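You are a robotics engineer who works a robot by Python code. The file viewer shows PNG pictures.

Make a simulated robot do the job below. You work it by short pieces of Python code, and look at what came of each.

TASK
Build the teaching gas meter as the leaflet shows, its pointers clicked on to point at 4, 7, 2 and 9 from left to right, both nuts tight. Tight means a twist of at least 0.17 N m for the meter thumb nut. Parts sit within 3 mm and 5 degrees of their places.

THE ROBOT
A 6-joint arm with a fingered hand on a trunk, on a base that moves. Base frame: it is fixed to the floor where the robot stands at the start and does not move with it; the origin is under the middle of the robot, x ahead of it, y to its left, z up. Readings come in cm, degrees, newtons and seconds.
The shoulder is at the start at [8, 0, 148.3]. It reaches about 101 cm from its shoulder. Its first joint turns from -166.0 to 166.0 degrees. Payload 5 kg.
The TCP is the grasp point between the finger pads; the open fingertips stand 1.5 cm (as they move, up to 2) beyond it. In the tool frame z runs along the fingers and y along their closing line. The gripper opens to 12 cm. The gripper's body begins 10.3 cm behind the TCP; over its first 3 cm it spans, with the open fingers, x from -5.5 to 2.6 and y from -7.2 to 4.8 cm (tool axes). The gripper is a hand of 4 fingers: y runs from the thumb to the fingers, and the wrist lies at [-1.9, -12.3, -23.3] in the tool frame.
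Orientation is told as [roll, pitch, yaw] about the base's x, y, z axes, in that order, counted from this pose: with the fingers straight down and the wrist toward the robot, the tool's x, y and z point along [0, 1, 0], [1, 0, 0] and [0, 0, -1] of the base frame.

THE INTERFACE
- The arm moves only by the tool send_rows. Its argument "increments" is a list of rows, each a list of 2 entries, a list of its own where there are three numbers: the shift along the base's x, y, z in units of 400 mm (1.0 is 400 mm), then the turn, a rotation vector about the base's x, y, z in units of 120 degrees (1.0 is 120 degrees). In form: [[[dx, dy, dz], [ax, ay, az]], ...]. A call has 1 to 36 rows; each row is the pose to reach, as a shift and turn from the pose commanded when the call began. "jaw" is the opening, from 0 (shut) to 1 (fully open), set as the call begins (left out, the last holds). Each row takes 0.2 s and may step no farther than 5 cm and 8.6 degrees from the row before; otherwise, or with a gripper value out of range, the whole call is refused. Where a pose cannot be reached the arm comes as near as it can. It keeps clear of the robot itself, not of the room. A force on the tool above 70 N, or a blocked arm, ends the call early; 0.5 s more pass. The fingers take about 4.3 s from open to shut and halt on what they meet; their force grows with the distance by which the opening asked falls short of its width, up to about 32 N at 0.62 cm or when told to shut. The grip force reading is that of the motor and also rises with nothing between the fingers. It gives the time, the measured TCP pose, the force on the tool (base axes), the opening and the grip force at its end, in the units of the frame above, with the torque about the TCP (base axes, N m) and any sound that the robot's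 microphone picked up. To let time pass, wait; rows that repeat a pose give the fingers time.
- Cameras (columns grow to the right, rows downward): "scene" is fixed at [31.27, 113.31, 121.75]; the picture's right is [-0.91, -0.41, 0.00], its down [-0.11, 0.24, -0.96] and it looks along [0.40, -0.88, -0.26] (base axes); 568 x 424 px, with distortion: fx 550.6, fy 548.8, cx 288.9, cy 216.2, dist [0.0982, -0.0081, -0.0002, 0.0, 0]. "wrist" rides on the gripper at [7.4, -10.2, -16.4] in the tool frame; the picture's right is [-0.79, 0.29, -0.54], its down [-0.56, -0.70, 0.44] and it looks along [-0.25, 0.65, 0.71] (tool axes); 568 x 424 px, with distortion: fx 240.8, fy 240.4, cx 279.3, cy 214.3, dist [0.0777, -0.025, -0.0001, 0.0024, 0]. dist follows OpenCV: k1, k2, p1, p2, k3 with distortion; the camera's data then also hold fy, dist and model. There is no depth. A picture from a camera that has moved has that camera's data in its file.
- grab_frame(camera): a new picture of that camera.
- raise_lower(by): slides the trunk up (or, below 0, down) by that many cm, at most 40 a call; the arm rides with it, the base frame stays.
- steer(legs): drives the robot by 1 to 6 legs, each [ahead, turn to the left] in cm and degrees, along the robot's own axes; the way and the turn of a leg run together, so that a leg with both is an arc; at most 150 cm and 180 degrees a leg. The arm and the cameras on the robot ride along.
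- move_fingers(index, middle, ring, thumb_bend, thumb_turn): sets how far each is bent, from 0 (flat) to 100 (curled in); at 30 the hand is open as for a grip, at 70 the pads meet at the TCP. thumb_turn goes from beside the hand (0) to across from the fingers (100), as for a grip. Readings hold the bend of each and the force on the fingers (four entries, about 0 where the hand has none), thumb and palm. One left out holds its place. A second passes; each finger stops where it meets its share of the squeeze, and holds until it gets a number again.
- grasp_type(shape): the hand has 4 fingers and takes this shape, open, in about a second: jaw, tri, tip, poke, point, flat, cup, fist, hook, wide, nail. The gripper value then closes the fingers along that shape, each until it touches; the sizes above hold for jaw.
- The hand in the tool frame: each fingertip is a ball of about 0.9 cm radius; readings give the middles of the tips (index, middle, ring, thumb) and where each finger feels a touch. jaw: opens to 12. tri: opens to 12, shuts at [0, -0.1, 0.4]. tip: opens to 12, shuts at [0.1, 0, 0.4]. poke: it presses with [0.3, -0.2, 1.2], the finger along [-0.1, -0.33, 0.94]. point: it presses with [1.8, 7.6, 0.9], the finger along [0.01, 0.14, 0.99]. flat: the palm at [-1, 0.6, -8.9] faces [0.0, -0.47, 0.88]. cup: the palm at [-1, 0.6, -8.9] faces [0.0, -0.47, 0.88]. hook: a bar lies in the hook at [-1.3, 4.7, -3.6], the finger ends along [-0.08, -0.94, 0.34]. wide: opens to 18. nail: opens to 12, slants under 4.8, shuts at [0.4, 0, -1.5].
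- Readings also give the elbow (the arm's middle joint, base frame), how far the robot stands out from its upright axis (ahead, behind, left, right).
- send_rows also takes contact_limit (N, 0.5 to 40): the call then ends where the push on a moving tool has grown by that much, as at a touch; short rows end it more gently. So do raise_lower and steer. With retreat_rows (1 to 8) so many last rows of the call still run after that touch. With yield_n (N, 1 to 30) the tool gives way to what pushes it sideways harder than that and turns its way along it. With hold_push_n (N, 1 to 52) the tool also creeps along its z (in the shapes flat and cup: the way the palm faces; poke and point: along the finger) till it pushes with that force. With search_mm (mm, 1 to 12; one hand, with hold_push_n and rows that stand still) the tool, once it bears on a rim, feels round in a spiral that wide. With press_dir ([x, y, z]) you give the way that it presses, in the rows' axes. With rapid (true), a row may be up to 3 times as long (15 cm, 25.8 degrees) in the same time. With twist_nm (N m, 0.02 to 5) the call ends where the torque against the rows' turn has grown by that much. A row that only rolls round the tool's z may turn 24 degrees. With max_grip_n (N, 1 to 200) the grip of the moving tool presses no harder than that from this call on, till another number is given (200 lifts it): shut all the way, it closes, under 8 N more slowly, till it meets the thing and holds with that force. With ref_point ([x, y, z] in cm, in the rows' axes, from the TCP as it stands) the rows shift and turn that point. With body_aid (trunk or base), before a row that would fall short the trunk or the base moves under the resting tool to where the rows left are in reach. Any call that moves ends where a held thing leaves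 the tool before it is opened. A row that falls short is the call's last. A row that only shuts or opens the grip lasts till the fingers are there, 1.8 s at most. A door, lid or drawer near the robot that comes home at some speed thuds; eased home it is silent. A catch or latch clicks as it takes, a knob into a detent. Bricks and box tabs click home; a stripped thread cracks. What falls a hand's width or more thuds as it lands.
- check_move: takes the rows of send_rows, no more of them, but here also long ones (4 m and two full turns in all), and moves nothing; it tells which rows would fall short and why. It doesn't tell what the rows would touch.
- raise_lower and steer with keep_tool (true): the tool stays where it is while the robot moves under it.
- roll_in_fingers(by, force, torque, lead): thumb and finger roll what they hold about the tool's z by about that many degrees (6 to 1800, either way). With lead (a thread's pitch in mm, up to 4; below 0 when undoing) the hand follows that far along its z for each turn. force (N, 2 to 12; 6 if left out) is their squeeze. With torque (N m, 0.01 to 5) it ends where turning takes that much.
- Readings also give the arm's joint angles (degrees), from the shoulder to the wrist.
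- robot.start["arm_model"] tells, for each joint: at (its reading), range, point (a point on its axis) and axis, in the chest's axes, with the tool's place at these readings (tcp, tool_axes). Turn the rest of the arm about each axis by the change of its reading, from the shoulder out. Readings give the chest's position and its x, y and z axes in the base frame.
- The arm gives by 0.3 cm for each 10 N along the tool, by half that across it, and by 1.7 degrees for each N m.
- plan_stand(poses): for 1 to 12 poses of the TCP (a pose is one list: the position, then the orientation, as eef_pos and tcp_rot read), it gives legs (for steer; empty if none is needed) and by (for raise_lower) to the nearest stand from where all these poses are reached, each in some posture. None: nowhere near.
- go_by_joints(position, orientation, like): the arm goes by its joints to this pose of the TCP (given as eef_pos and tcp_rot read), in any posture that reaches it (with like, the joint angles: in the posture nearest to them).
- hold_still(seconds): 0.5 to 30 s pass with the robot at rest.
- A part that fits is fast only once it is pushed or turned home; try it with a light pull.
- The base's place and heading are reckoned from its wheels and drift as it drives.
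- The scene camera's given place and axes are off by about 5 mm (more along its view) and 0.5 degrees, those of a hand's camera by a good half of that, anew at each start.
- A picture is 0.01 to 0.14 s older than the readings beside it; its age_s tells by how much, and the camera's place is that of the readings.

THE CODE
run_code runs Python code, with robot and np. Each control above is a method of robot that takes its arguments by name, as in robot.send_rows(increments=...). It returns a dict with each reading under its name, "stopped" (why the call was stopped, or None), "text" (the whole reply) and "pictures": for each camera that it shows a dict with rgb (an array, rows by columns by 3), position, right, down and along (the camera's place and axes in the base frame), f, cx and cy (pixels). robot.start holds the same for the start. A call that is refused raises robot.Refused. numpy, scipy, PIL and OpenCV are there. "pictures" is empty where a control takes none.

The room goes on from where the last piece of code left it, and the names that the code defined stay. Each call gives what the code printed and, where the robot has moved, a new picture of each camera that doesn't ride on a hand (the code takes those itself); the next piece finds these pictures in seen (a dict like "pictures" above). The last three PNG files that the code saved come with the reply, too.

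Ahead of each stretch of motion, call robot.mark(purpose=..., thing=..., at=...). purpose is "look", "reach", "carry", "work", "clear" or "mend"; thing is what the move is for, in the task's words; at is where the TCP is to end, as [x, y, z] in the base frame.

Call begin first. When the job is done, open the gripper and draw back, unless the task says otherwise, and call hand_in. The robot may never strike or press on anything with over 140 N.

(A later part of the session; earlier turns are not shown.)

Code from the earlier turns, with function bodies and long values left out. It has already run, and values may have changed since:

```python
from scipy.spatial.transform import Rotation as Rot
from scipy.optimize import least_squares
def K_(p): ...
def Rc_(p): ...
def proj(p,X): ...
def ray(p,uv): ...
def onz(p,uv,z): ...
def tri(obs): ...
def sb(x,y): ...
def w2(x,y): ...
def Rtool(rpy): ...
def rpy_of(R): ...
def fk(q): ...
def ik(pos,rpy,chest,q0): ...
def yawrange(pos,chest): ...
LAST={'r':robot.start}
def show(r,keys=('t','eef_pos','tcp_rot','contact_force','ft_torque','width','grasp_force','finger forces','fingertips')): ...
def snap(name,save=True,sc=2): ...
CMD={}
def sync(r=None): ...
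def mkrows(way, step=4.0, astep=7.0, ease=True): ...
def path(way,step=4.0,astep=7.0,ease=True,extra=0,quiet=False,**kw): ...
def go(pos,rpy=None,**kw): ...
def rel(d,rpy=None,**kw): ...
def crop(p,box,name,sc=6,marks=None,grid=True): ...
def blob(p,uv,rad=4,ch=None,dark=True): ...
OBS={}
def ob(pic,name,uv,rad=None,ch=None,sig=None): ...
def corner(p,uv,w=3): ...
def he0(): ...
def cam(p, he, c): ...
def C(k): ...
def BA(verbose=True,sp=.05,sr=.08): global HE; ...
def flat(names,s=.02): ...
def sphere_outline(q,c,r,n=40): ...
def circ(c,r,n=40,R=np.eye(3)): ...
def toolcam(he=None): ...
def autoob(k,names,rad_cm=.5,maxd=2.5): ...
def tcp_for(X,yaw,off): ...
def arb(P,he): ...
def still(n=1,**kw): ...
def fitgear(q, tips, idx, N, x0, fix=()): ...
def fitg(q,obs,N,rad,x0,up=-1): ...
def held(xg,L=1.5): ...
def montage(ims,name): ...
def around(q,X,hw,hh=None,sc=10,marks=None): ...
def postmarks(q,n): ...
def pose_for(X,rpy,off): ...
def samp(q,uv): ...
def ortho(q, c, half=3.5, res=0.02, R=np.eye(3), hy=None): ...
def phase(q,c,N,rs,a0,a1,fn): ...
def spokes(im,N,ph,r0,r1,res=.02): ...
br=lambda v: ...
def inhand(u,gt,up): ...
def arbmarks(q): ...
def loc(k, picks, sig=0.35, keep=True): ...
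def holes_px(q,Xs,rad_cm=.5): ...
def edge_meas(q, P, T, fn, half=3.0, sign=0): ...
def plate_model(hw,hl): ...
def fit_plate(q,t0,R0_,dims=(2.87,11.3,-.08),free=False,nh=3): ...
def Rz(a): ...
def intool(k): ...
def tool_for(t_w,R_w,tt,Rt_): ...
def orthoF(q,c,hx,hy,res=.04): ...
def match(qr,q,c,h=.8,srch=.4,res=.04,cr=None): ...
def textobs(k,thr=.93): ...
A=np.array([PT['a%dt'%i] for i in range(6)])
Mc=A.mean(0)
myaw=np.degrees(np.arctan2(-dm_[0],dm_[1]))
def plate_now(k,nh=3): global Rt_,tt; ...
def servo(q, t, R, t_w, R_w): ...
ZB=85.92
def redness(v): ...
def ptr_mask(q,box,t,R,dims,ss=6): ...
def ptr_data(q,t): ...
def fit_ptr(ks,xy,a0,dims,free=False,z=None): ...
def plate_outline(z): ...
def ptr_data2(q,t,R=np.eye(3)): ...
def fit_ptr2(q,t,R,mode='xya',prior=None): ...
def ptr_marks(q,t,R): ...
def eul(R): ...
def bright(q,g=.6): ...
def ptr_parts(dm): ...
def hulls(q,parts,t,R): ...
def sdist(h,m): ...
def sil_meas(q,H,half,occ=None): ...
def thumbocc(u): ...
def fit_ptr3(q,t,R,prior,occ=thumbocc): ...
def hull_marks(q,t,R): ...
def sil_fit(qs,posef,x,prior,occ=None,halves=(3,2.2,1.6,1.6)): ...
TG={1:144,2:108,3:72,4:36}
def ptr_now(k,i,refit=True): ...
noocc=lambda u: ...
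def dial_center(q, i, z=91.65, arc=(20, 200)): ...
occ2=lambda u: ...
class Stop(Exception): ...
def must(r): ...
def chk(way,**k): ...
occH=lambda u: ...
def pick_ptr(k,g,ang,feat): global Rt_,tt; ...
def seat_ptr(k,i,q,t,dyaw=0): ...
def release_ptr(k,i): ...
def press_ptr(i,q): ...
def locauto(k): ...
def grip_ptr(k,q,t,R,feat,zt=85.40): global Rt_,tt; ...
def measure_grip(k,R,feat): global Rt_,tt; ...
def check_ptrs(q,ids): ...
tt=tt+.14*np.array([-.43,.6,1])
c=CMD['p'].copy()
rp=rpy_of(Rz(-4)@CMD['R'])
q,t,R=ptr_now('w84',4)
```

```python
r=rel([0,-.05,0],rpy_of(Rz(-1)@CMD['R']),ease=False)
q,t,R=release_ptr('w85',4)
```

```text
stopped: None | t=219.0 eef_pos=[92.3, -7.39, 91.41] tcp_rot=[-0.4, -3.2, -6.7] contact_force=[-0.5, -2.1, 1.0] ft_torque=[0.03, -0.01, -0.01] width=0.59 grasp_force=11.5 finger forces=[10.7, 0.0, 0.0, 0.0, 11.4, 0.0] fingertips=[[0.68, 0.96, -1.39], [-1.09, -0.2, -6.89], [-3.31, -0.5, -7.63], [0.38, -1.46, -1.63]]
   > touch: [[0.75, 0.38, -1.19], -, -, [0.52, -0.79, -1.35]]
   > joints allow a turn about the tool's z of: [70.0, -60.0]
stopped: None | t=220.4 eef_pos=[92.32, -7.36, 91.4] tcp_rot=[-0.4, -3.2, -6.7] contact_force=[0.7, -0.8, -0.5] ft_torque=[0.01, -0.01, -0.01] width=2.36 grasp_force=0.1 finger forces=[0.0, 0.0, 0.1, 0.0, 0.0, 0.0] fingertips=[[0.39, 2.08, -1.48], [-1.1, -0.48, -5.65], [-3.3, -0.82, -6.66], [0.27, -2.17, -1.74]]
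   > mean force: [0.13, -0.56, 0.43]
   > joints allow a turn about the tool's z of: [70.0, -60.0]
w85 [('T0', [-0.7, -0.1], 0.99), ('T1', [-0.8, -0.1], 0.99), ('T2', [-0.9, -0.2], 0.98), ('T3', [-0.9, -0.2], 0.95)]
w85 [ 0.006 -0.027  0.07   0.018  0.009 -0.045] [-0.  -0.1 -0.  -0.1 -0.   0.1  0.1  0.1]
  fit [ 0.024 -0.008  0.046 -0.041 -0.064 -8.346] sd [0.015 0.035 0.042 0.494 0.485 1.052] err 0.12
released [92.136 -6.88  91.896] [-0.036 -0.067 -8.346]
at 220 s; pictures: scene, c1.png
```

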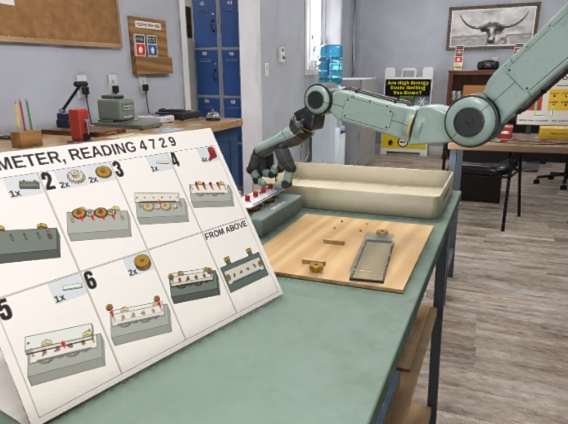

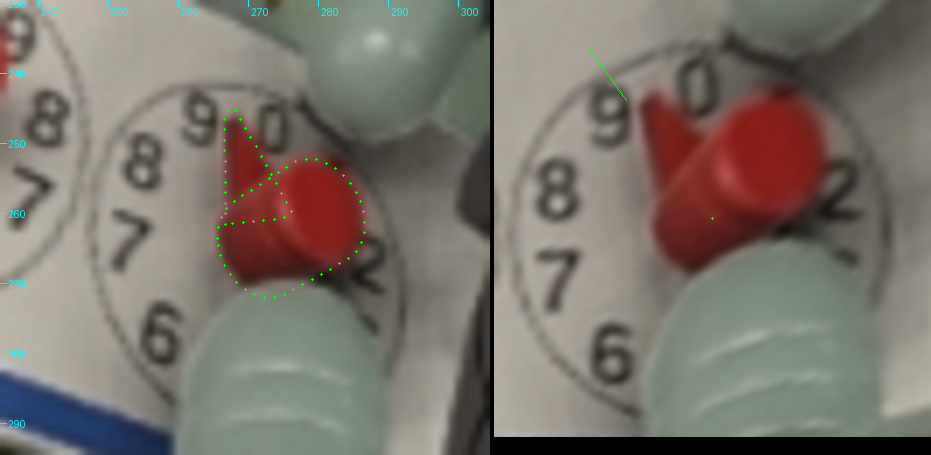

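```python
robot.mark(purpose='mend',thing='pointer',at=list(CMD['p']))
ct=q['tR'].T@(t+[0,0,1.1]-q['tp']); print(ct)
e=q['tR']@(ct-[.39,-.2,ct[2]]); print(e)
r=rel([e[0],e[1],0],ease=False)
r=still(3,jaw=0,max_grip_n=8)
p=snap('w86',save=False); textobs('w86'); q=locauto('w86')
t,R,M=fit_ptr3(q,t,R,[.04,.04,.1,.5,.5,15]); print(t,eul(R)-[0,0,myaw+TG[4]],q['tR'].T@(t+[0,0,1.1]-q['tp']))
crop(q,(235,230,305,295),'c1',7,hull_marks(q,t,R))
```

```text
[ 0.489 -0.211 -1.513]
[ 0.001  0.099 -0.001]
stopped: None | t=220.9 eef_pos=[92.53, -7.22, 91.48] tcp_rot=[-0.4, -3.2, -6.7] contact_force=[0.6, -0.2, 0.1] ft_torque=[0.01, 0.01, -0.01] width=2.33 grasp_force=0.1 finger forces=[0.0, 0.0, 0.2, 0.0, 0.0, 0.0] fingertips=[[0.39, 2.08, -1.48], [-1.09, -0.6, -5.62], [-3.39, -0.75, -6.54], [0.34, -2.07, -1.67]]
   > joints allow a turn about the tool's z of: [70.0, -60.0]
stopped: None | t=223.0 eef_pos=[92.56, -7.23, 91.49] tcp_rot=[-0.4, -3.2, -6.7] contact_force=[0.9, -0.1, 0.9] ft_torque=[-0.03, -0.01, -0.01] width=0.55 grasp_force=8.1 finger forces=[7.2, 0.0, 0.0, 0.1, 6.0, 0.0] fingertips=[[0.64, 0.9, -1.51], [-1.09, -0.56, -6.69], [-3.33, -0.68, -7.47], [0.34, -1.68, -1.7]]
   > mean force: [0.43, -0.03, 0.38]
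   > touch: [[0.54, 0.33, -1.43], -, -, [0.33, -0.91, -1.65]]
   > joints allow a turn about the tool's z of: [70.0, -60.0]
w86 [('T0', [-0.0, -2.3], 0.99), ('T1', [-0.3, -2.3], 0.99), ('T2', [-0.5, -2.3], 0.98), ('T3', [-0.6, -2.2], 0.95)]
w86 [-0.099 -0.062  0.037  0.016  0.01  -0.047] [ 0.  -0.1  0.  -0.  -0.   0.1  0.   0.1]
  fit [-0.037 -0.006 -0.031 -0.012  0.008 15.412] sd [0.02  0.035 0.045 0.498 0.487 1.512] err 0.17
[92.107 -6.904 91.865] [-0.063 -0.046  7.066] [ 0.311 -0.321 -1.482]
at 223 s; pictures: scene, c1.png
```

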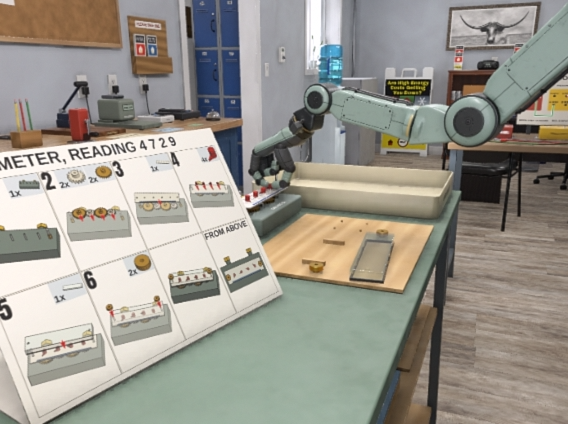

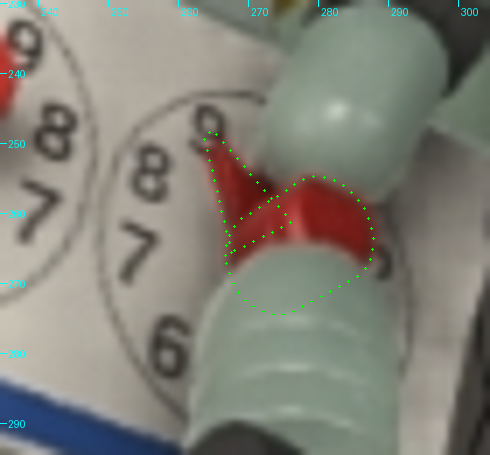

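```python
q,t,R=release_ptr('w87',4)
```

```text
stopped: None | t=224.4 eef_pos=[92.53, -7.23, 91.46] tcp_rot=[-0.4, -3.2, -6.7] contact_force=[0.1, 1.1, -0.2] ft_torque=[0.03, 0.0, 0.03] width=2.39 grasp_force=0.2 finger forces=[0.1, 0.0, 0.0, 0.0, 0.0, 0.0] fingertips=[[0.46, 1.99, -1.43], [-1.08, -0.49, -5.72], [-3.29, -0.8, -6.57], [0.3, -2.3, -1.66]]
   > mean force: [0.49, 0.24, 0.43]
   > joints allow a turn about the tool's z of: [70.0, -60.0]
w87 [('T0', [-0.1, -2.3], 0.99), ('T1', [-0.4, -2.3], 0.99), ('T2', [-0.5, -2.3], 0.98), ('T3', [-0.7, -2.3], 0.95)]
w87 [-0.102 -0.066  0.041  0.018  0.01  -0.05 ] [-0.  -0.1  0.  -0.  -0.   0.1  0.   0.2]
  fit [-0.006 -0.014  0.009 -0.106 -0.049 -0.475] sd [0.017 0.036 0.043 0.496 0.486 1.218] err 0.14
released [92.117 -6.905 91.859] [-0.106 -0.049 -0.475]
at 224 s; pictures: scene, c1.png
```

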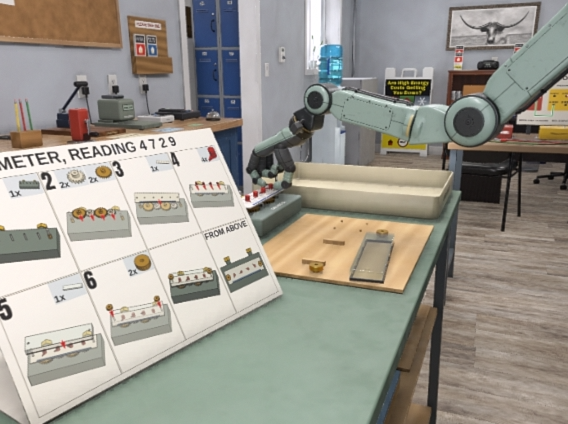

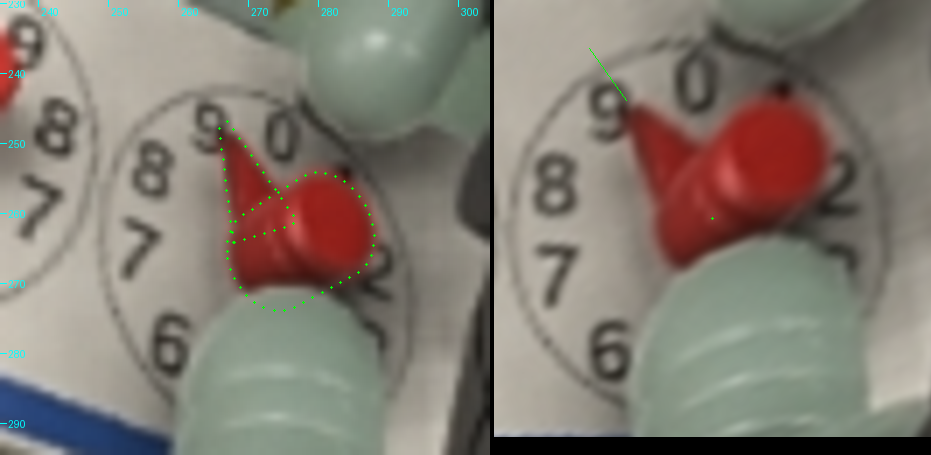

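```python
r=press_ptr(4,q)
assert 'snap' in r['text']
robot.mark(purpose='reach',thing='cover',at=[58.4,17,87.4])
c=CMD['p'].copy()
r=must(path([(c+[0,0,2.0],None),(c+[-5,.5,4.0],[0,-2,-4]),(c+[-13,2.0,4.0],[0,0,0])],step=3))
sync()
p=snap('w88',save=False); textobs('w88'); q=locauto('w88')
crop(q,(130,100,320,280),'c1',6,check_ptrs(q,[1,2,3,4]));
```

```text
stopped: None | t=225.6 eef_pos=[94.24, -7.45, 92.76] tcp_rot=[-0.4, -3.1, -6.6] contact_force=[0.6, 0.4, 0.2] ft_torque=[0.02, 0.0, -0.01] width=2.26 grasp_force=0.1 finger forces=[0.0, 0.0, 0.1, 0.1, 0.0, 0.1] fingertips=[[0.46, 1.99, -1.43], [-1.14, -0.54, -5.72], [-3.29, -0.8, -6.57], [0.24, -2.12, -1.71]]
   > joints allow a turn about the tool's z of: [70.0, -50.0]
stopped: stopped in row 8: the force on the tool changed by as much as was asked; the commanded pose now lies on the row's line, as far along as the tool got | t=227.9 eef_pos=[94.47, -7.44, 92.61] tcp_rot=[-0.5, -3.2, -6.6] contact_force=[0.8, 0.1, 6.2] ft_torque=[0.01, 0.11, -0.04] width=2.25 grasp_force=0.1 finger forces=[0.1, 0.0, 0.0, 0.1, 5.7, 0.1] fingertips=[[0.46, 1.99, -1.43], [-1.14, -0.54, -5.72], [-3.29, -0.8, -6.57], [0.25, -2.09, -1.62]]
   > touch: [-, -, -, [0.26, -2.19, -0.59]]
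   > joints allow a turn about the tool's z of: [60.0, -50.0]
   > heard: snap
   > stopped in row 8: the force on the tool changed by as much as was asked; the commanded pose now lies on the row's line, as far along as the tool got
stopped: None | t=229.8 eef_pos=[81.44, -5.46, 96.27] tcp_rot=[0.1, -0.3, -0.2] contact_force=[-0.1, -0.3, 0.2] ft_torque=[0.01, -0.01, -0.03] width=2.3 grasp_force=0.1 finger forces=[0.1, 0.1, 0.0, 0.0, 0.0, 0.0] fingertips=[[0.46, 1.99, -1.43], [-1.14, -0.54, -5.72], [-3.29, -0.8, -6.57], [0.31, -2.06, -1.71]]
   > joints allow a turn about the tool's z of: [100.0, -110.0]
w88 [('T0', [0.0, 0.2], 0.97), ('T1', [-0.1, 0.1], 0.96), ('T2', [-0.1, 0.1], 0.94), ('T3', [-0.2, 0.0], 0.95)]
w88 [-0.018  0.022  0.046  0.001 -0.004  0.012] [-0.1 -0.  -0.  -0.   0.1  0.   0.1  0. ]
  fit [-0.024  0.018 -0.047 -0.014 -0.008  1.794] sd [0.029 0.029 0.045 0.492 0.494 1.491] err 0.12
D 1 [ 0.01  -0.028 -0.792] [-0.014 -0.008  1.794]
  fit [ 0.009 -0.01  -0.06  -0.062 -0.059 -1.428] sd [0.02  0.037 0.046 0.496 0.491 1.944] err 0.12
D 2 [ 0.007  0.014 -0.791] [-0.061 -0.06  -1.428]
  fit [ 0.012 -0.002 -0.048 -0.011 -0.047 -1.537] sd [0.017 0.039 0.045 0.499 0.491 2.334] err 0.12
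D 3 [ 0.005  0.012 -0.784] [-0.01  -0.047 -1.537]
  fit [ 0.016  0.006 -0.056 -0.014 -0.028  0.892] sd [0.03  0.037 0.047 0.499 0.497 2.83 ] err 0.22
D 4 [ 0.009  0.015 -0.782] [-0.015 -0.028  0.892]
at 230 s; pictures: scene, c1.png
```

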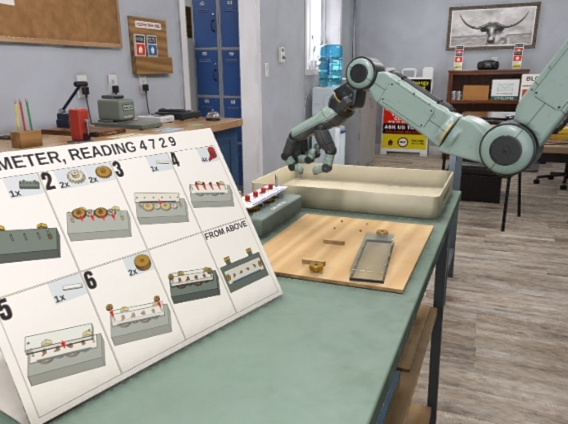

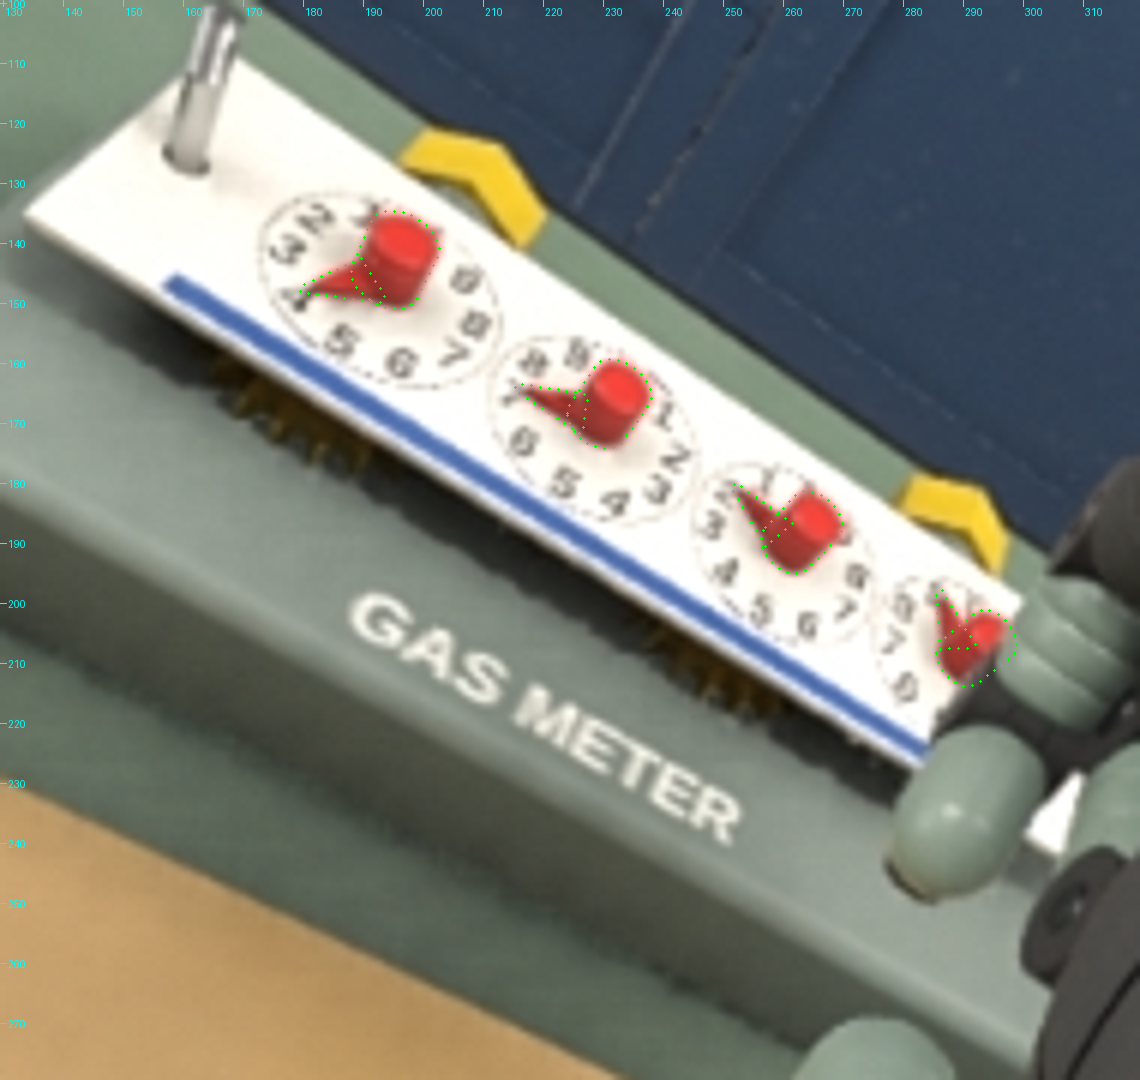

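```python
cs={'near right bottom':[('w15',(235,604)),('w31',(64,302)),('w54',(477,347))],'far right bottom':[('w15',(412,515)),('w31',(267,286)),('w54',(568,366))],'far right top':[('w15',(428,497)),('w31',(274,255)),('w54',(586,349)),('w3',(365.5,531.5))],'hole right':[('w15',(336,505)),('w31',(166,228)),('w3',(323.5,581.5)),('w5',(647,803))],'far left bottom':[('w77',(346,785)),('w15',(126,63))]}
for n,o in cs.items(): print(n,*tri([(C(k),w2(*u)) for k,u in o]))
print(onz(C('w54'),w2(436,90),ZB))
def box_marks(q,t,R,hw,hl,h,st=.5):
    P=[[sx*hw,y,z] for sx in(-1,1) for y in np.arange(-hl,hl+.01,st) for z in(0,h)]+[[x,sy*hl,z] for sy in(-1,1) for x in np.arange(-hw,hw,st*.8) for z in(0,h)]
    P=np.vstack([P,circ([0,10.3,h],.35,10),circ([0,-10.3,h],.35,10)]); return proj(q,t+P@R.T)
hole=tri([(C(k),w2(*u)) for k,u in cs['hole right']])[0]
cy_=11.2; cc=hole+Rz(cy_)@[0,10.3,0]; ch=cc[2]-ZB; cc[2]=ZB; print(cc,ch)
crop(C('w15'),(0,0,230,315),'c1',4,box_marks(C('w15'),cc,Rz(cy_),2.88,11.22,ch));
```

```text
near right bottom [57.589  5.558 85.829] [array([0.3, 0.2]), array([ 0.3, -0.3]), array([-0.3, -0. ])]
far right bottom [63.212  6.43  86.059] [array([-1.2,  0.5]), array([ 0.4, -1. ]), array([0.3, 0.6])]
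far right top [63.306  6.581 87.572] [array([-0.9, -0.6]), array([ 0.8, -0.9]), array([-0.3,  0.6]), array([0.5, 0.3])]
hole right [60.241  7.018 87.799] [array([-0.7,  0.5]), array([-0.4, -0.3]), array([ 0.3, -0.4]), array([ 0. , -0.3])]
far left bottom [59.517 28.808 85.932] [array([ 0.3, -1.3]), array([-0.8, -0.3])]
[[53.899 27.007 85.92 ]]
[58.241 17.122 85.92 ] 1.8792626604752627
at 230 s; pictures: c1.png
```

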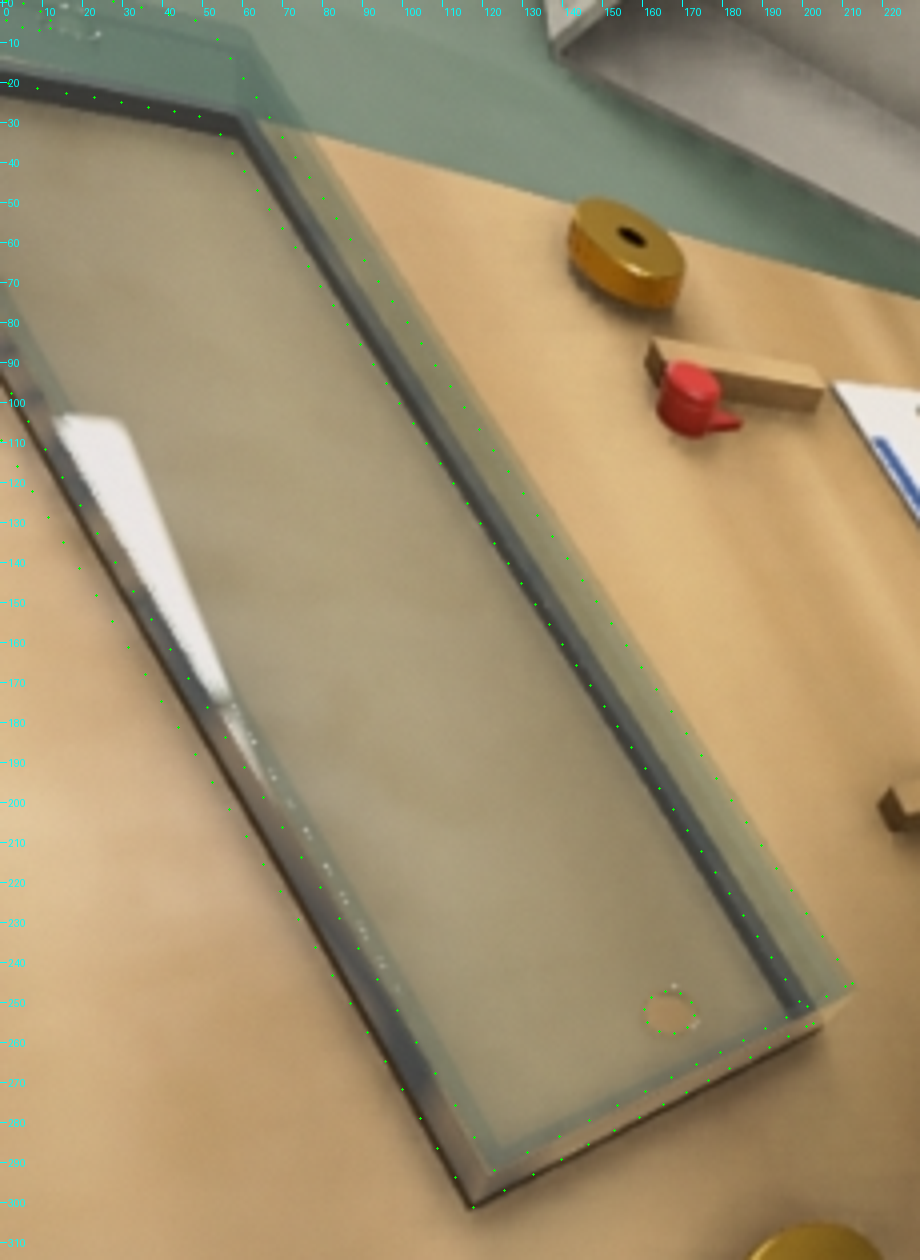

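```python
cc=np.array([58.56,17.15,ZB]); cy_=9.5; rp=[0,0,cy_]
way=[([68,7,94],[0,0,6]),(cc+[1,-1,5.2],rp),(cc+[0,0,3.9],rp)]
s=chk(way+[(cc+[0,0,1.3],rp)],step=3); print(s); assert s.startswith('every')
r=robot.grasp_type(shape='tri'); show(r)
r=must(path(way,step=3,jaw=7.6/12))
p=snap('w89'); autoob('w89',['n2'],maxd=4); q=locauto('w89'); OBS.pop(('w89','n2'),None)
crop(q,(100,160,400,400),'w89',4,box_marks(q,cc,Rz(cy_),2.88,11.25,1.75));
```

```text
every row is in reach
stopped: None | t=230.7 eef_pos=[81.4, -5.43, 96.31] tcp_rot=[0.1, -0.2, -0.2] contact_force=[-1.3, -0.3, 0.5] ft_torque=[0.0, 0.02, -0.03] width=10.93 grasp_force=0.0 finger forces=[0.1, 0.1, 0.1, 0.1, 0.1, 0.0] fingertips=[[1.0, 6.58, 0.51], [-1.25, 6.46, 0.35], [-3.29, -0.8, -6.57], [0.06, -6.6, 0.2]]
stopped: None | t=234.0 eef_pos=[58.5, 17.19, 89.75] tcp_rot=[-0.4, -0.1, 9.6] contact_force=[-0.6, 0.1, 0.4] ft_torque=[-0.03, 0.0, -0.02] width=7.59 grasp_force=0.1 finger forces=[0.0, 0.0, 0.0, 0.1, 0.1, 0.0] fingertips=[[1.09, 4.71, 0.57], [-1.03, 4.72, 0.51], [-3.26, -0.79, -6.49], [-0.09, -4.8, 0.39]]
   > joints allow a turn about the tool's z of: [60.0, -90.0]
w89 n2 [-0.16  0.68] | 
w89 [ 0.027  0.023  0.032  0.009 -0.008 -0.002] [ 0.1 -0.2]
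at 234 s; pictures: scene, w89.png
```

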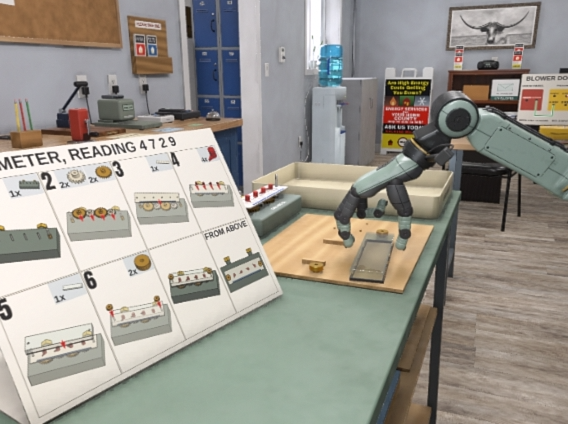

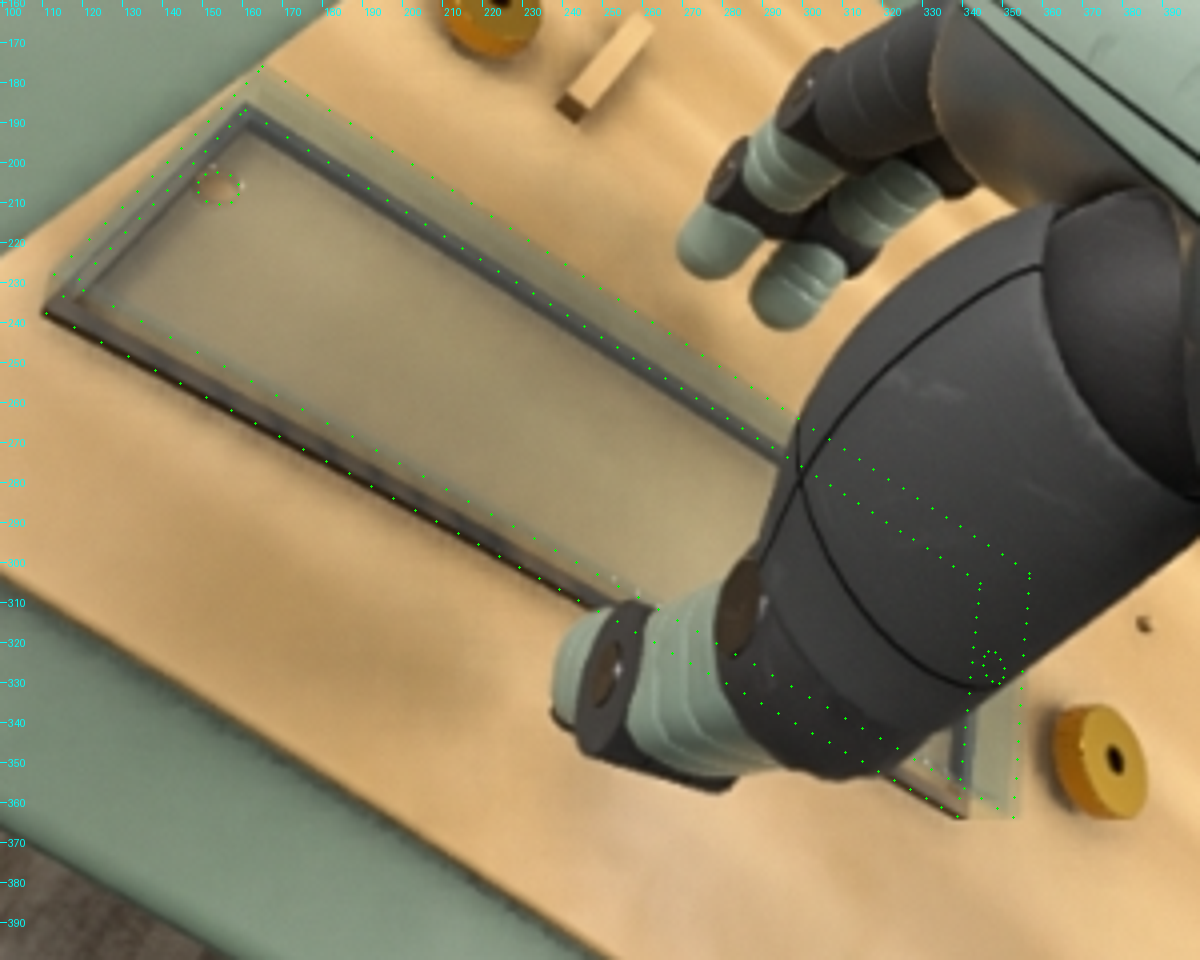

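```python
e=cc+[0,0,1.68]-q['tp']; print(e)
c=CMD['p'].copy()
r=path([(c+[e[0],e[1],-.8],None),(c+e,None)],step=.45,ease=False,contact_limit=3)
r=still(3,jaw=0,max_grip_n=12)
p=snap('w90',save=False); autoob('w90',['n2','n1'],maxd=4); q=locauto('w90'); OBS.pop(('w90','n2'),None); OBS.pop(('w90','n1'),None)
crop(q,(100,140,400,380),'c1',4,box_marks(q,cc,Rz(cy_),2.88,11.25,1.75));
```

```text
[ 0.044 -0.072 -2.122]
stopped: None | t=235.3 eef_pos=[58.49, 17.13, 87.66] tcp_rot=[-0.2, 0.2, 9.7] contact_force=[-1.2, 0.6, 0.0] ft_torque=[0.02, 0.03, 0.01] width=7.59 grasp_force=0.0 finger forces=[0.1, 0.0, 0.0, 0.0, 0.1, 0.0] fingertips=[[1.09, 4.71, 0.57], [-1.03, 4.72, 0.51], [-3.26, -0.79, -6.49], [-0.09, -4.8, 0.39]]
   > joints allow a turn about the tool's z of: [70.0, -100.0]
stopped: None | t=237.4 eef_pos=[58.49, 17.12, 87.68] tcp_rot=[-0.2, 0.1, 9.7] contact_force=[0.8, -0.3, 0.4] ft_torque=[0.01, 0.02, 0.0] width=5.19 grasp_force=12.2 finger forces=[5.8, 5.8, 0.0, 0.0, 11.3, 0.1] fingertips=[[1.07, 3.39, 0.52], [-1.09, 3.37, 0.5], [-3.31, -0.69, -7.44], [0.07, -3.74, 0.38]]
   > mean force: [0.11, 0.03, -0.02]
   > touch: [[1.14, 2.79, 0.5], [-1.16, 2.82, 0.48], -, [0.07, -3.0, 0.44]]
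   > joints allow a turn about the tool's z of: [70.0, -100.0]
w90 n2 [-0.04  0.59] | w90 n1 [0.58 1.23] | 
w90 [ 0.066  0.045 -0.013  0.015 -0.002  0.015] [ 0.1 -0.  -0.1 -0.2]
at 237 s; pictures: scene, c1.png
```

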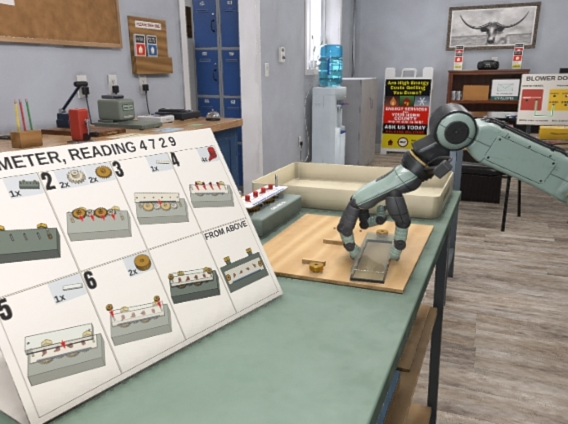

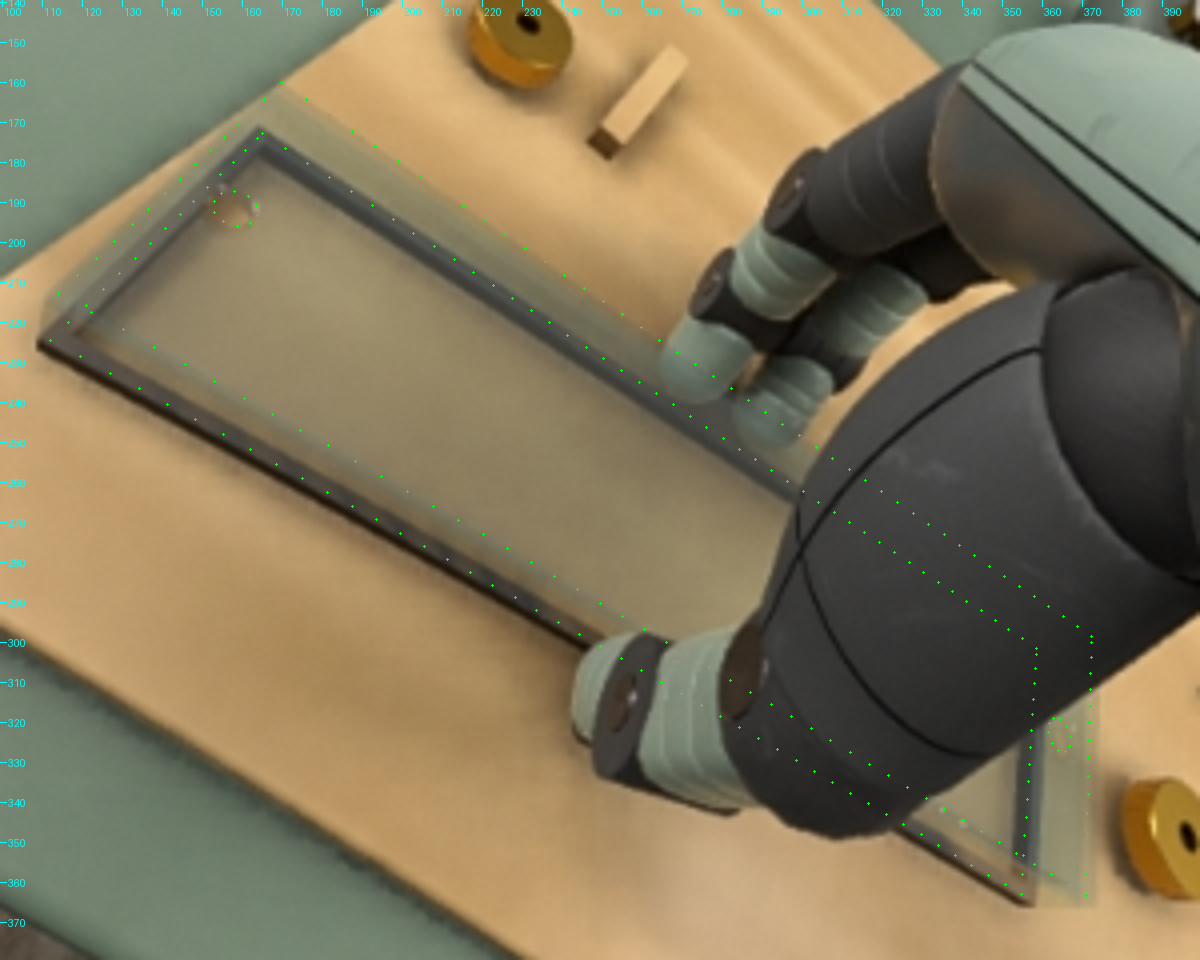

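```python
def cover_model(dm):
    hw,hl,w,g_=dm; P=[];T=[]
    ysL=np.arange(2.6,10.5,.4); ysR=np.arange(-10.5,-8.0,.3)
    for y in np.r_[ysL,ysR]: P+=[[-hw,y,0],[-hw+w,y,g_]]; T+=[[0,1,0],[0,-1,0]]
    for y in ysL: P+=[[hw,y,g_],[hw-w,y,0]]; T+=[[0,-1,0],[0,1,0]]
    for x in np.r_[np.arange(-2.2,-.3,.25),np.arange(1.6,2.4,.25)]: P+=[[x,hl,g_],[x,hl-w,0]]; T+=[[1,0,0],[-1,0,0]]
    for x in np.arange(-2.2,.1,.2): P+=[[x,-hl,g_],[x,-hl+w,0]]; T+=[[-1,0,0],[1,0,0]]
    return np.array(P,float),np.array(T,float)
def fit_cover(q,t0,R0_,dims,prior):
    x0=np.r_[np.zeros(6),dims]; x=x0.copy(); prior=np.array(prior,float)
    pose=lambda x:(t0+R0_@x[:3],R0_@Rot.from_rotvec(np.radians(x[3:6])).as_matrix())
    rob=lambda r:np.sign(r)*np.sqrt(np.log1p((r/.3)**2))*.7
    for hf in(3.5,2.5,1.5,1.5):
        t,R=pose(x); P,T=cover_model(x[6:]); m,n,g_=edge_meas(q,t+P@R.T,T@R.T,lambda v:v.mean(-1),half=hf,sign=SG); ok=g_>4
        def f(x):
            t,R=pose(x); return np.r_[rob(((proj(q,t+cover_model(x[6:])[0]@R.T)-m)*n).sum(1))[ok],(x-x0)/prior]
        s=least_squares(f,x,x_scale=np.minimum(prior,1)); x=s.x
    print('  cover fit',x,'n',ok.sum(),'/',len(ok),'err',round(np.median(np.abs(s.fun))/.7*.3,2)); return pose(x)+(x[6:],m)
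u=proj(q,[cc+Rz(cy_)@[-2.88,5,0],cc+Rz(cy_)@[-2.88,5.02,0],cc+Rz(cy_)@[-3,5,0]]); tn=u[1]-u[0]; SG=np.sign(np.array([tn[1],-tn[0]])@(u[2]-u[0]))
for k in('w89','w90'):
    t,R,CD,m=fit_cover(C(k),cc+[-.05,0,0],Rz(cy_),(2.88,11.28,.3,.2),[.5,.5,.001,.001,.001,2,.2,.2,.2,.2]); print(t,eul(R))
tt,Rt_=q['tR'].T@(t-q['tp']),q['tR'].T@R; print(tt)
hl_=onz(q,(156.5,191.8),ZB+1.7)[0]; print('left hole in cover',R.T@(hl_-t))
```

```text
cover fit [-0.041  0.074 -0.    -0.    -0.     0.017  2.886 11.224  0.318  0.448] n 137 / 146 err 0.08
[58.457 17.217 85.92 ] [-0.    -0.     9.517]
  cover fit [-0.191  0.063 -0.    -0.    -0.     0.002  2.886 11.237  0.296  0.494] n 145 / 146 err 0.08
[58.311 17.181 85.92 ] [-0.    -0.     9.502]
[ 0.124 -0.167  1.733]
left hole in cover [ 0.181 10.337  1.7  ]
at 237 s; pictures: none, as the robot has not moved
```

```python
tt0,Rt0=tt.copy(),Rt_.copy(); DT=np.array([-.02,.065,0]); tt=tt0+DT
tg,rp=tool_for(np.array([Mc[0],Mc[1],93.55]),Rz(myaw),tt,Rt_); print(tg,rp)
robot.mark(purpose='carry',thing='cover',at=list(tg-[0,0,1.9]))
c=CMD['p'].copy()
way=[(c+[0,0,2],None),(c+[5,-2.5,6.5],None),([80,4.5,98.3],rp),(tg+[-3,.3,3.2],rp),(tg+[0,0,2.4],rp),(tg,rp)]; print(chk(way,step=2.4))
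r=must(path(way,step=2.4))
def cover_now(k):
    global tt,Rt_,tt0
    textobs(k); q=locauto(k)
    tt0,Rt_,_,m=fit_cover(intool(k),tt0,Rt_,CD,[.3,.3,.03,1,1,2,.001,.001,.05,.001]); tt=tt0+DT
    t=q['tp']+q['tR']@tt; R=q['tR']@Rt_
    print('cover off',t[:2]-Mc[:2],'z',round(t[2],2),eul(R@Rz(-myaw)))
    m=np.vstack([box_marks(q,t,R,2.88,11.23,1.88),proj(q,A[[0,5]])])
    montage([around(q,A[0],30,26,sc=10,marks=m),around(q,A[5],22,26,sc=10,marks=m)],'c1'); return q,t,R
p=snap('w91'); q,t,R=cover_now('w91')
```

```text
[91.873 -0.383 95.284] [-0.237  0.105  3.048]
every row is in reach
stopped: None | t=241.9 eef_pos=[91.8, -0.41, 95.23] tcp_rot=[-0.6, 0.3, 3.1] contact_force=[-0.7, -0.4, -0.6] ft_torque=[-0.01, 0.01, -0.01] width=5.19 grasp_force=12.3 finger forces=[5.7, 5.7, 0.1, 0.0, 11.3, 0.0] fingertips=[[1.07, 3.39, 0.52], [-1.09, 3.37, 0.5], [-3.4, -0.44, -7.8], [0.07, -3.74, 0.38]]
   > touch: [[1.06, 2.77, 0.53], [-1.15, 2.73, 0.52], -, [-0.03, -2.98, 0.44]]
   > joints allow a turn about the tool's z of: [80.0, -60.0]
w91 [('T0', [-0.2, -0.7], 0.98), ('T1', [-0.3, -0.8], 0.98), ('T2', [-0.4, -0.9], 0.97), ('T3', [-0.4, -0.9], 0.95)]
w91 [-0.033 -0.003  0.071 -0.004  0.012 -0.042] [-0.1 -0.1 -0.  -0.1  0.   0.1  0.1  0.1]
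  cover fit [-0.009 -0.007  0.001 -0.446 -0.407  0.     2.886 11.237  0.308  0.494] n 116 / 146 err 0.09
cover off [-0.124 -0.031] z 93.61 [-0.878 -0.239 -0.   ]
at 242 s; pictures: scene, w91.png, c1.png
```

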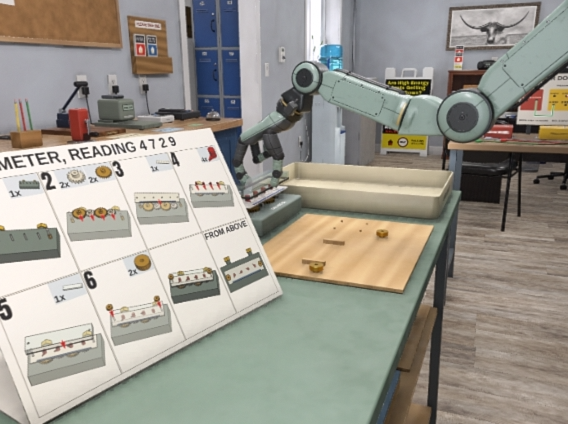

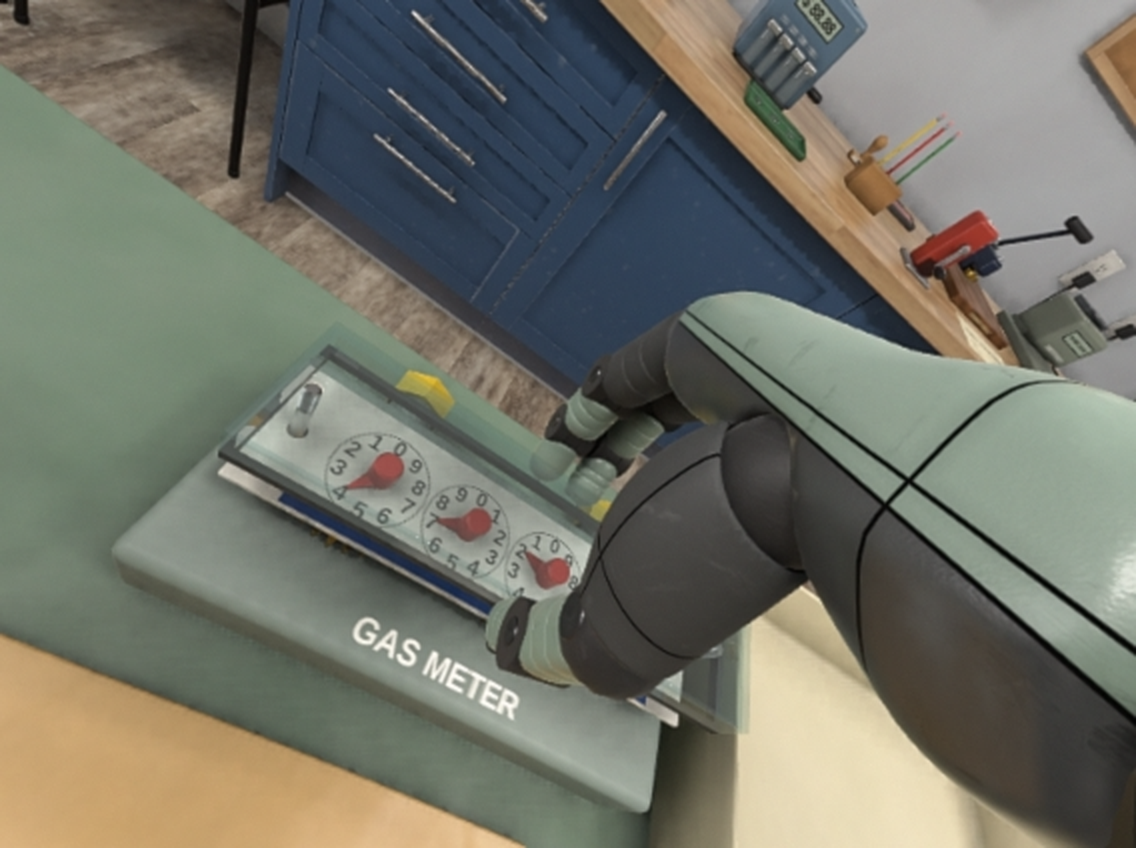

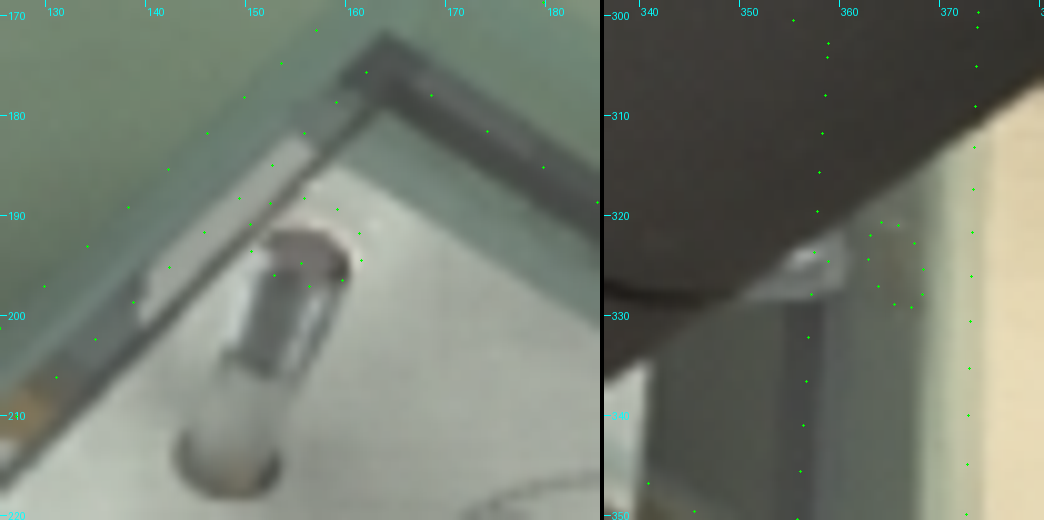

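```python
tg,rp=servo(q,t,R,np.array([Mc[0]-.02,Mc[1],93.4]),Rz(myaw)@Rot.from_euler('x',-.2,degrees=True).as_matrix())
r=path([(tg,rp),(tg-[0,0,.9],rp)],step=.15,ease=False,contact_limit=3.5)
p=snap('w92',save=False); q,t,R=cover_now('w92')
```

```text
stopped: None | t=244.0 eef_pos=[92.08, -0.43, 94.1] tcp_rot=[0.2, 0.6, 3.1] contact_force=[-1.1, 0.7, -0.4] ft_torque=[-0.03, 0.01, -0.07] width=5.11 grasp_force=12.4 finger forces=[5.7, 5.1, 0.0, 0.0, 11.1, 0.1] fingertips=[[1.07, 3.39, 0.52], [-1.2, 3.48, 0.45], [-3.4, -0.44, -7.8], [0.07, -3.74, 0.38]]
   > touch: [[1.05, 2.83, 0.54], [-1.12, 2.81, 0.5], -, [0.07, -3.0, 0.38]]
   > joints allow a turn about the tool's z of: [80.0, -50.0]
w92 [('T0', [-0.2, -0.5], 0.97), ('T1', [-0.3, -0.5], 0.98), ('T2', [-0.4, -0.6], 0.97), ('T3', [-0.5, -0.6], 0.93)]
w92 [-0.016  0.013  0.081 -0.005  0.011 -0.035] [-0.1 -0.1 -0.  -0.1  0.   0.1  0.1  0.1]
  cover fit [-0.033 -0.013 -0.035  2.133  0.354  0.957  2.886 11.237  0.341  0.494] n 143 / 146 err 0.2
cover off [ 0.022 -0.028] z 92.44 [1.996 0.617 0.864]
at 244 s; pictures: scene, c1.png
```

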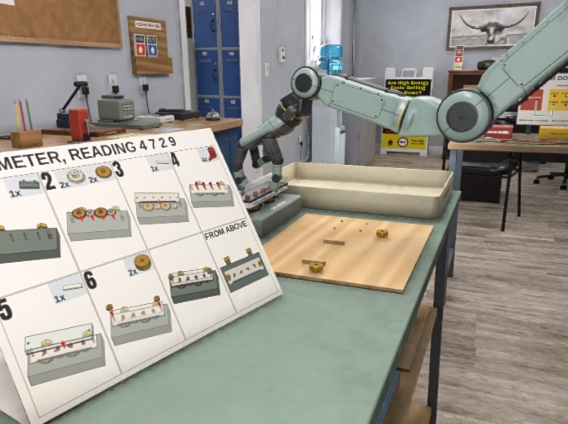

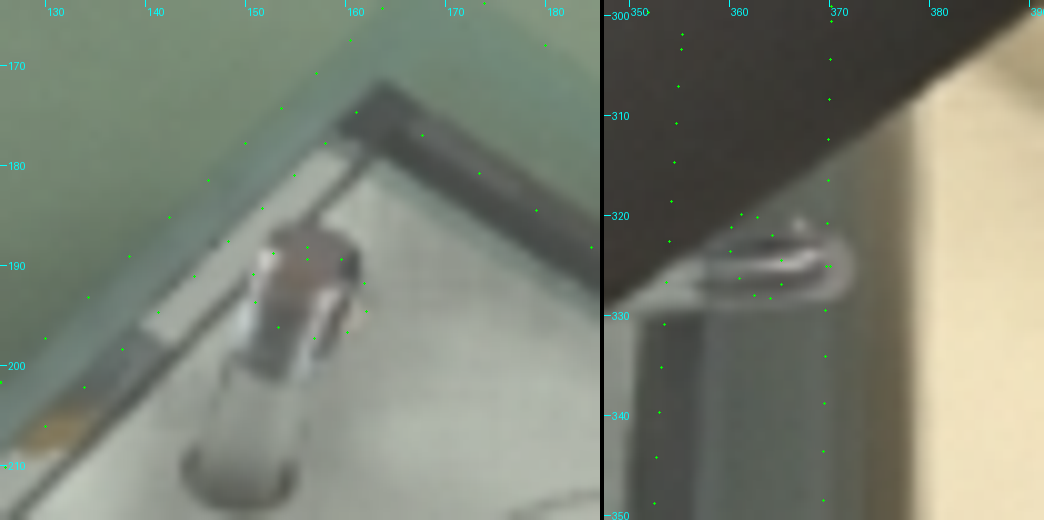

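```python
r=rel([-.04,.02,-1.05],step=.15,ease=False,contact_limit=4)
p=snap('w93',save=False); textobs('w93'); q=locauto('w93'); print(q['tp'])
crop(q,(100,140,400,380),'c1',4,box_marks(q,np.array([Mc[0],Mc[1],91.65]),Rz(myaw),2.88,11.23,1.88));
```

```text
stopped: stopped in row 8: the force on the tool changed by as much as was asked; the commanded pose now lies on the row's line, as far along as the tool got | t=246.2 eef_pos=[91.82, -0.32, 93.54] tcp_rot=[0.2, 0.6, 3.0] contact_force=[0.1, -0.1, 1.1] ft_torque=[0.03, -0.05, 0.03] width=5.12 grasp_force=11.9 finger forces=[5.9, 5.5, 0.0, 0.0, 11.0, 0.0] fingertips=[[1.07, 3.39, 0.52], [-1.2, 3.48, 0.45], [-3.4, -0.44, -7.8], [0.07, -3.74, 0.38]]
   > touch: [[1.05, 2.76, 0.54], [-1.12, 2.83, 0.47], -, [0.04, -2.97, 0.43]]
   > joints allow a turn about the tool's z of: [80.0, -50.0]
   > stopped in row 8: the force on the tool changed by as much as was asked; the commanded pose now lies on the row's line, as far along as the tool got
w93 [('T0', [-1.2, 0.2], 0.97), ('T1', [-1.0, 0.1], 0.97), ('T2', [-1.0, 0.1], 0.95), ('T3', [-0.9, 0.2], 0.93)]
w93 [ 0.056 -0.024  0.052  0.002  0.001 -0.037] [ 0.  -0.1 -0.  -0.   0.   0.1 -0.   0.1]
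[91.862 -0.323 93.539]
at 246 s; pictures: scene, c1.png
```

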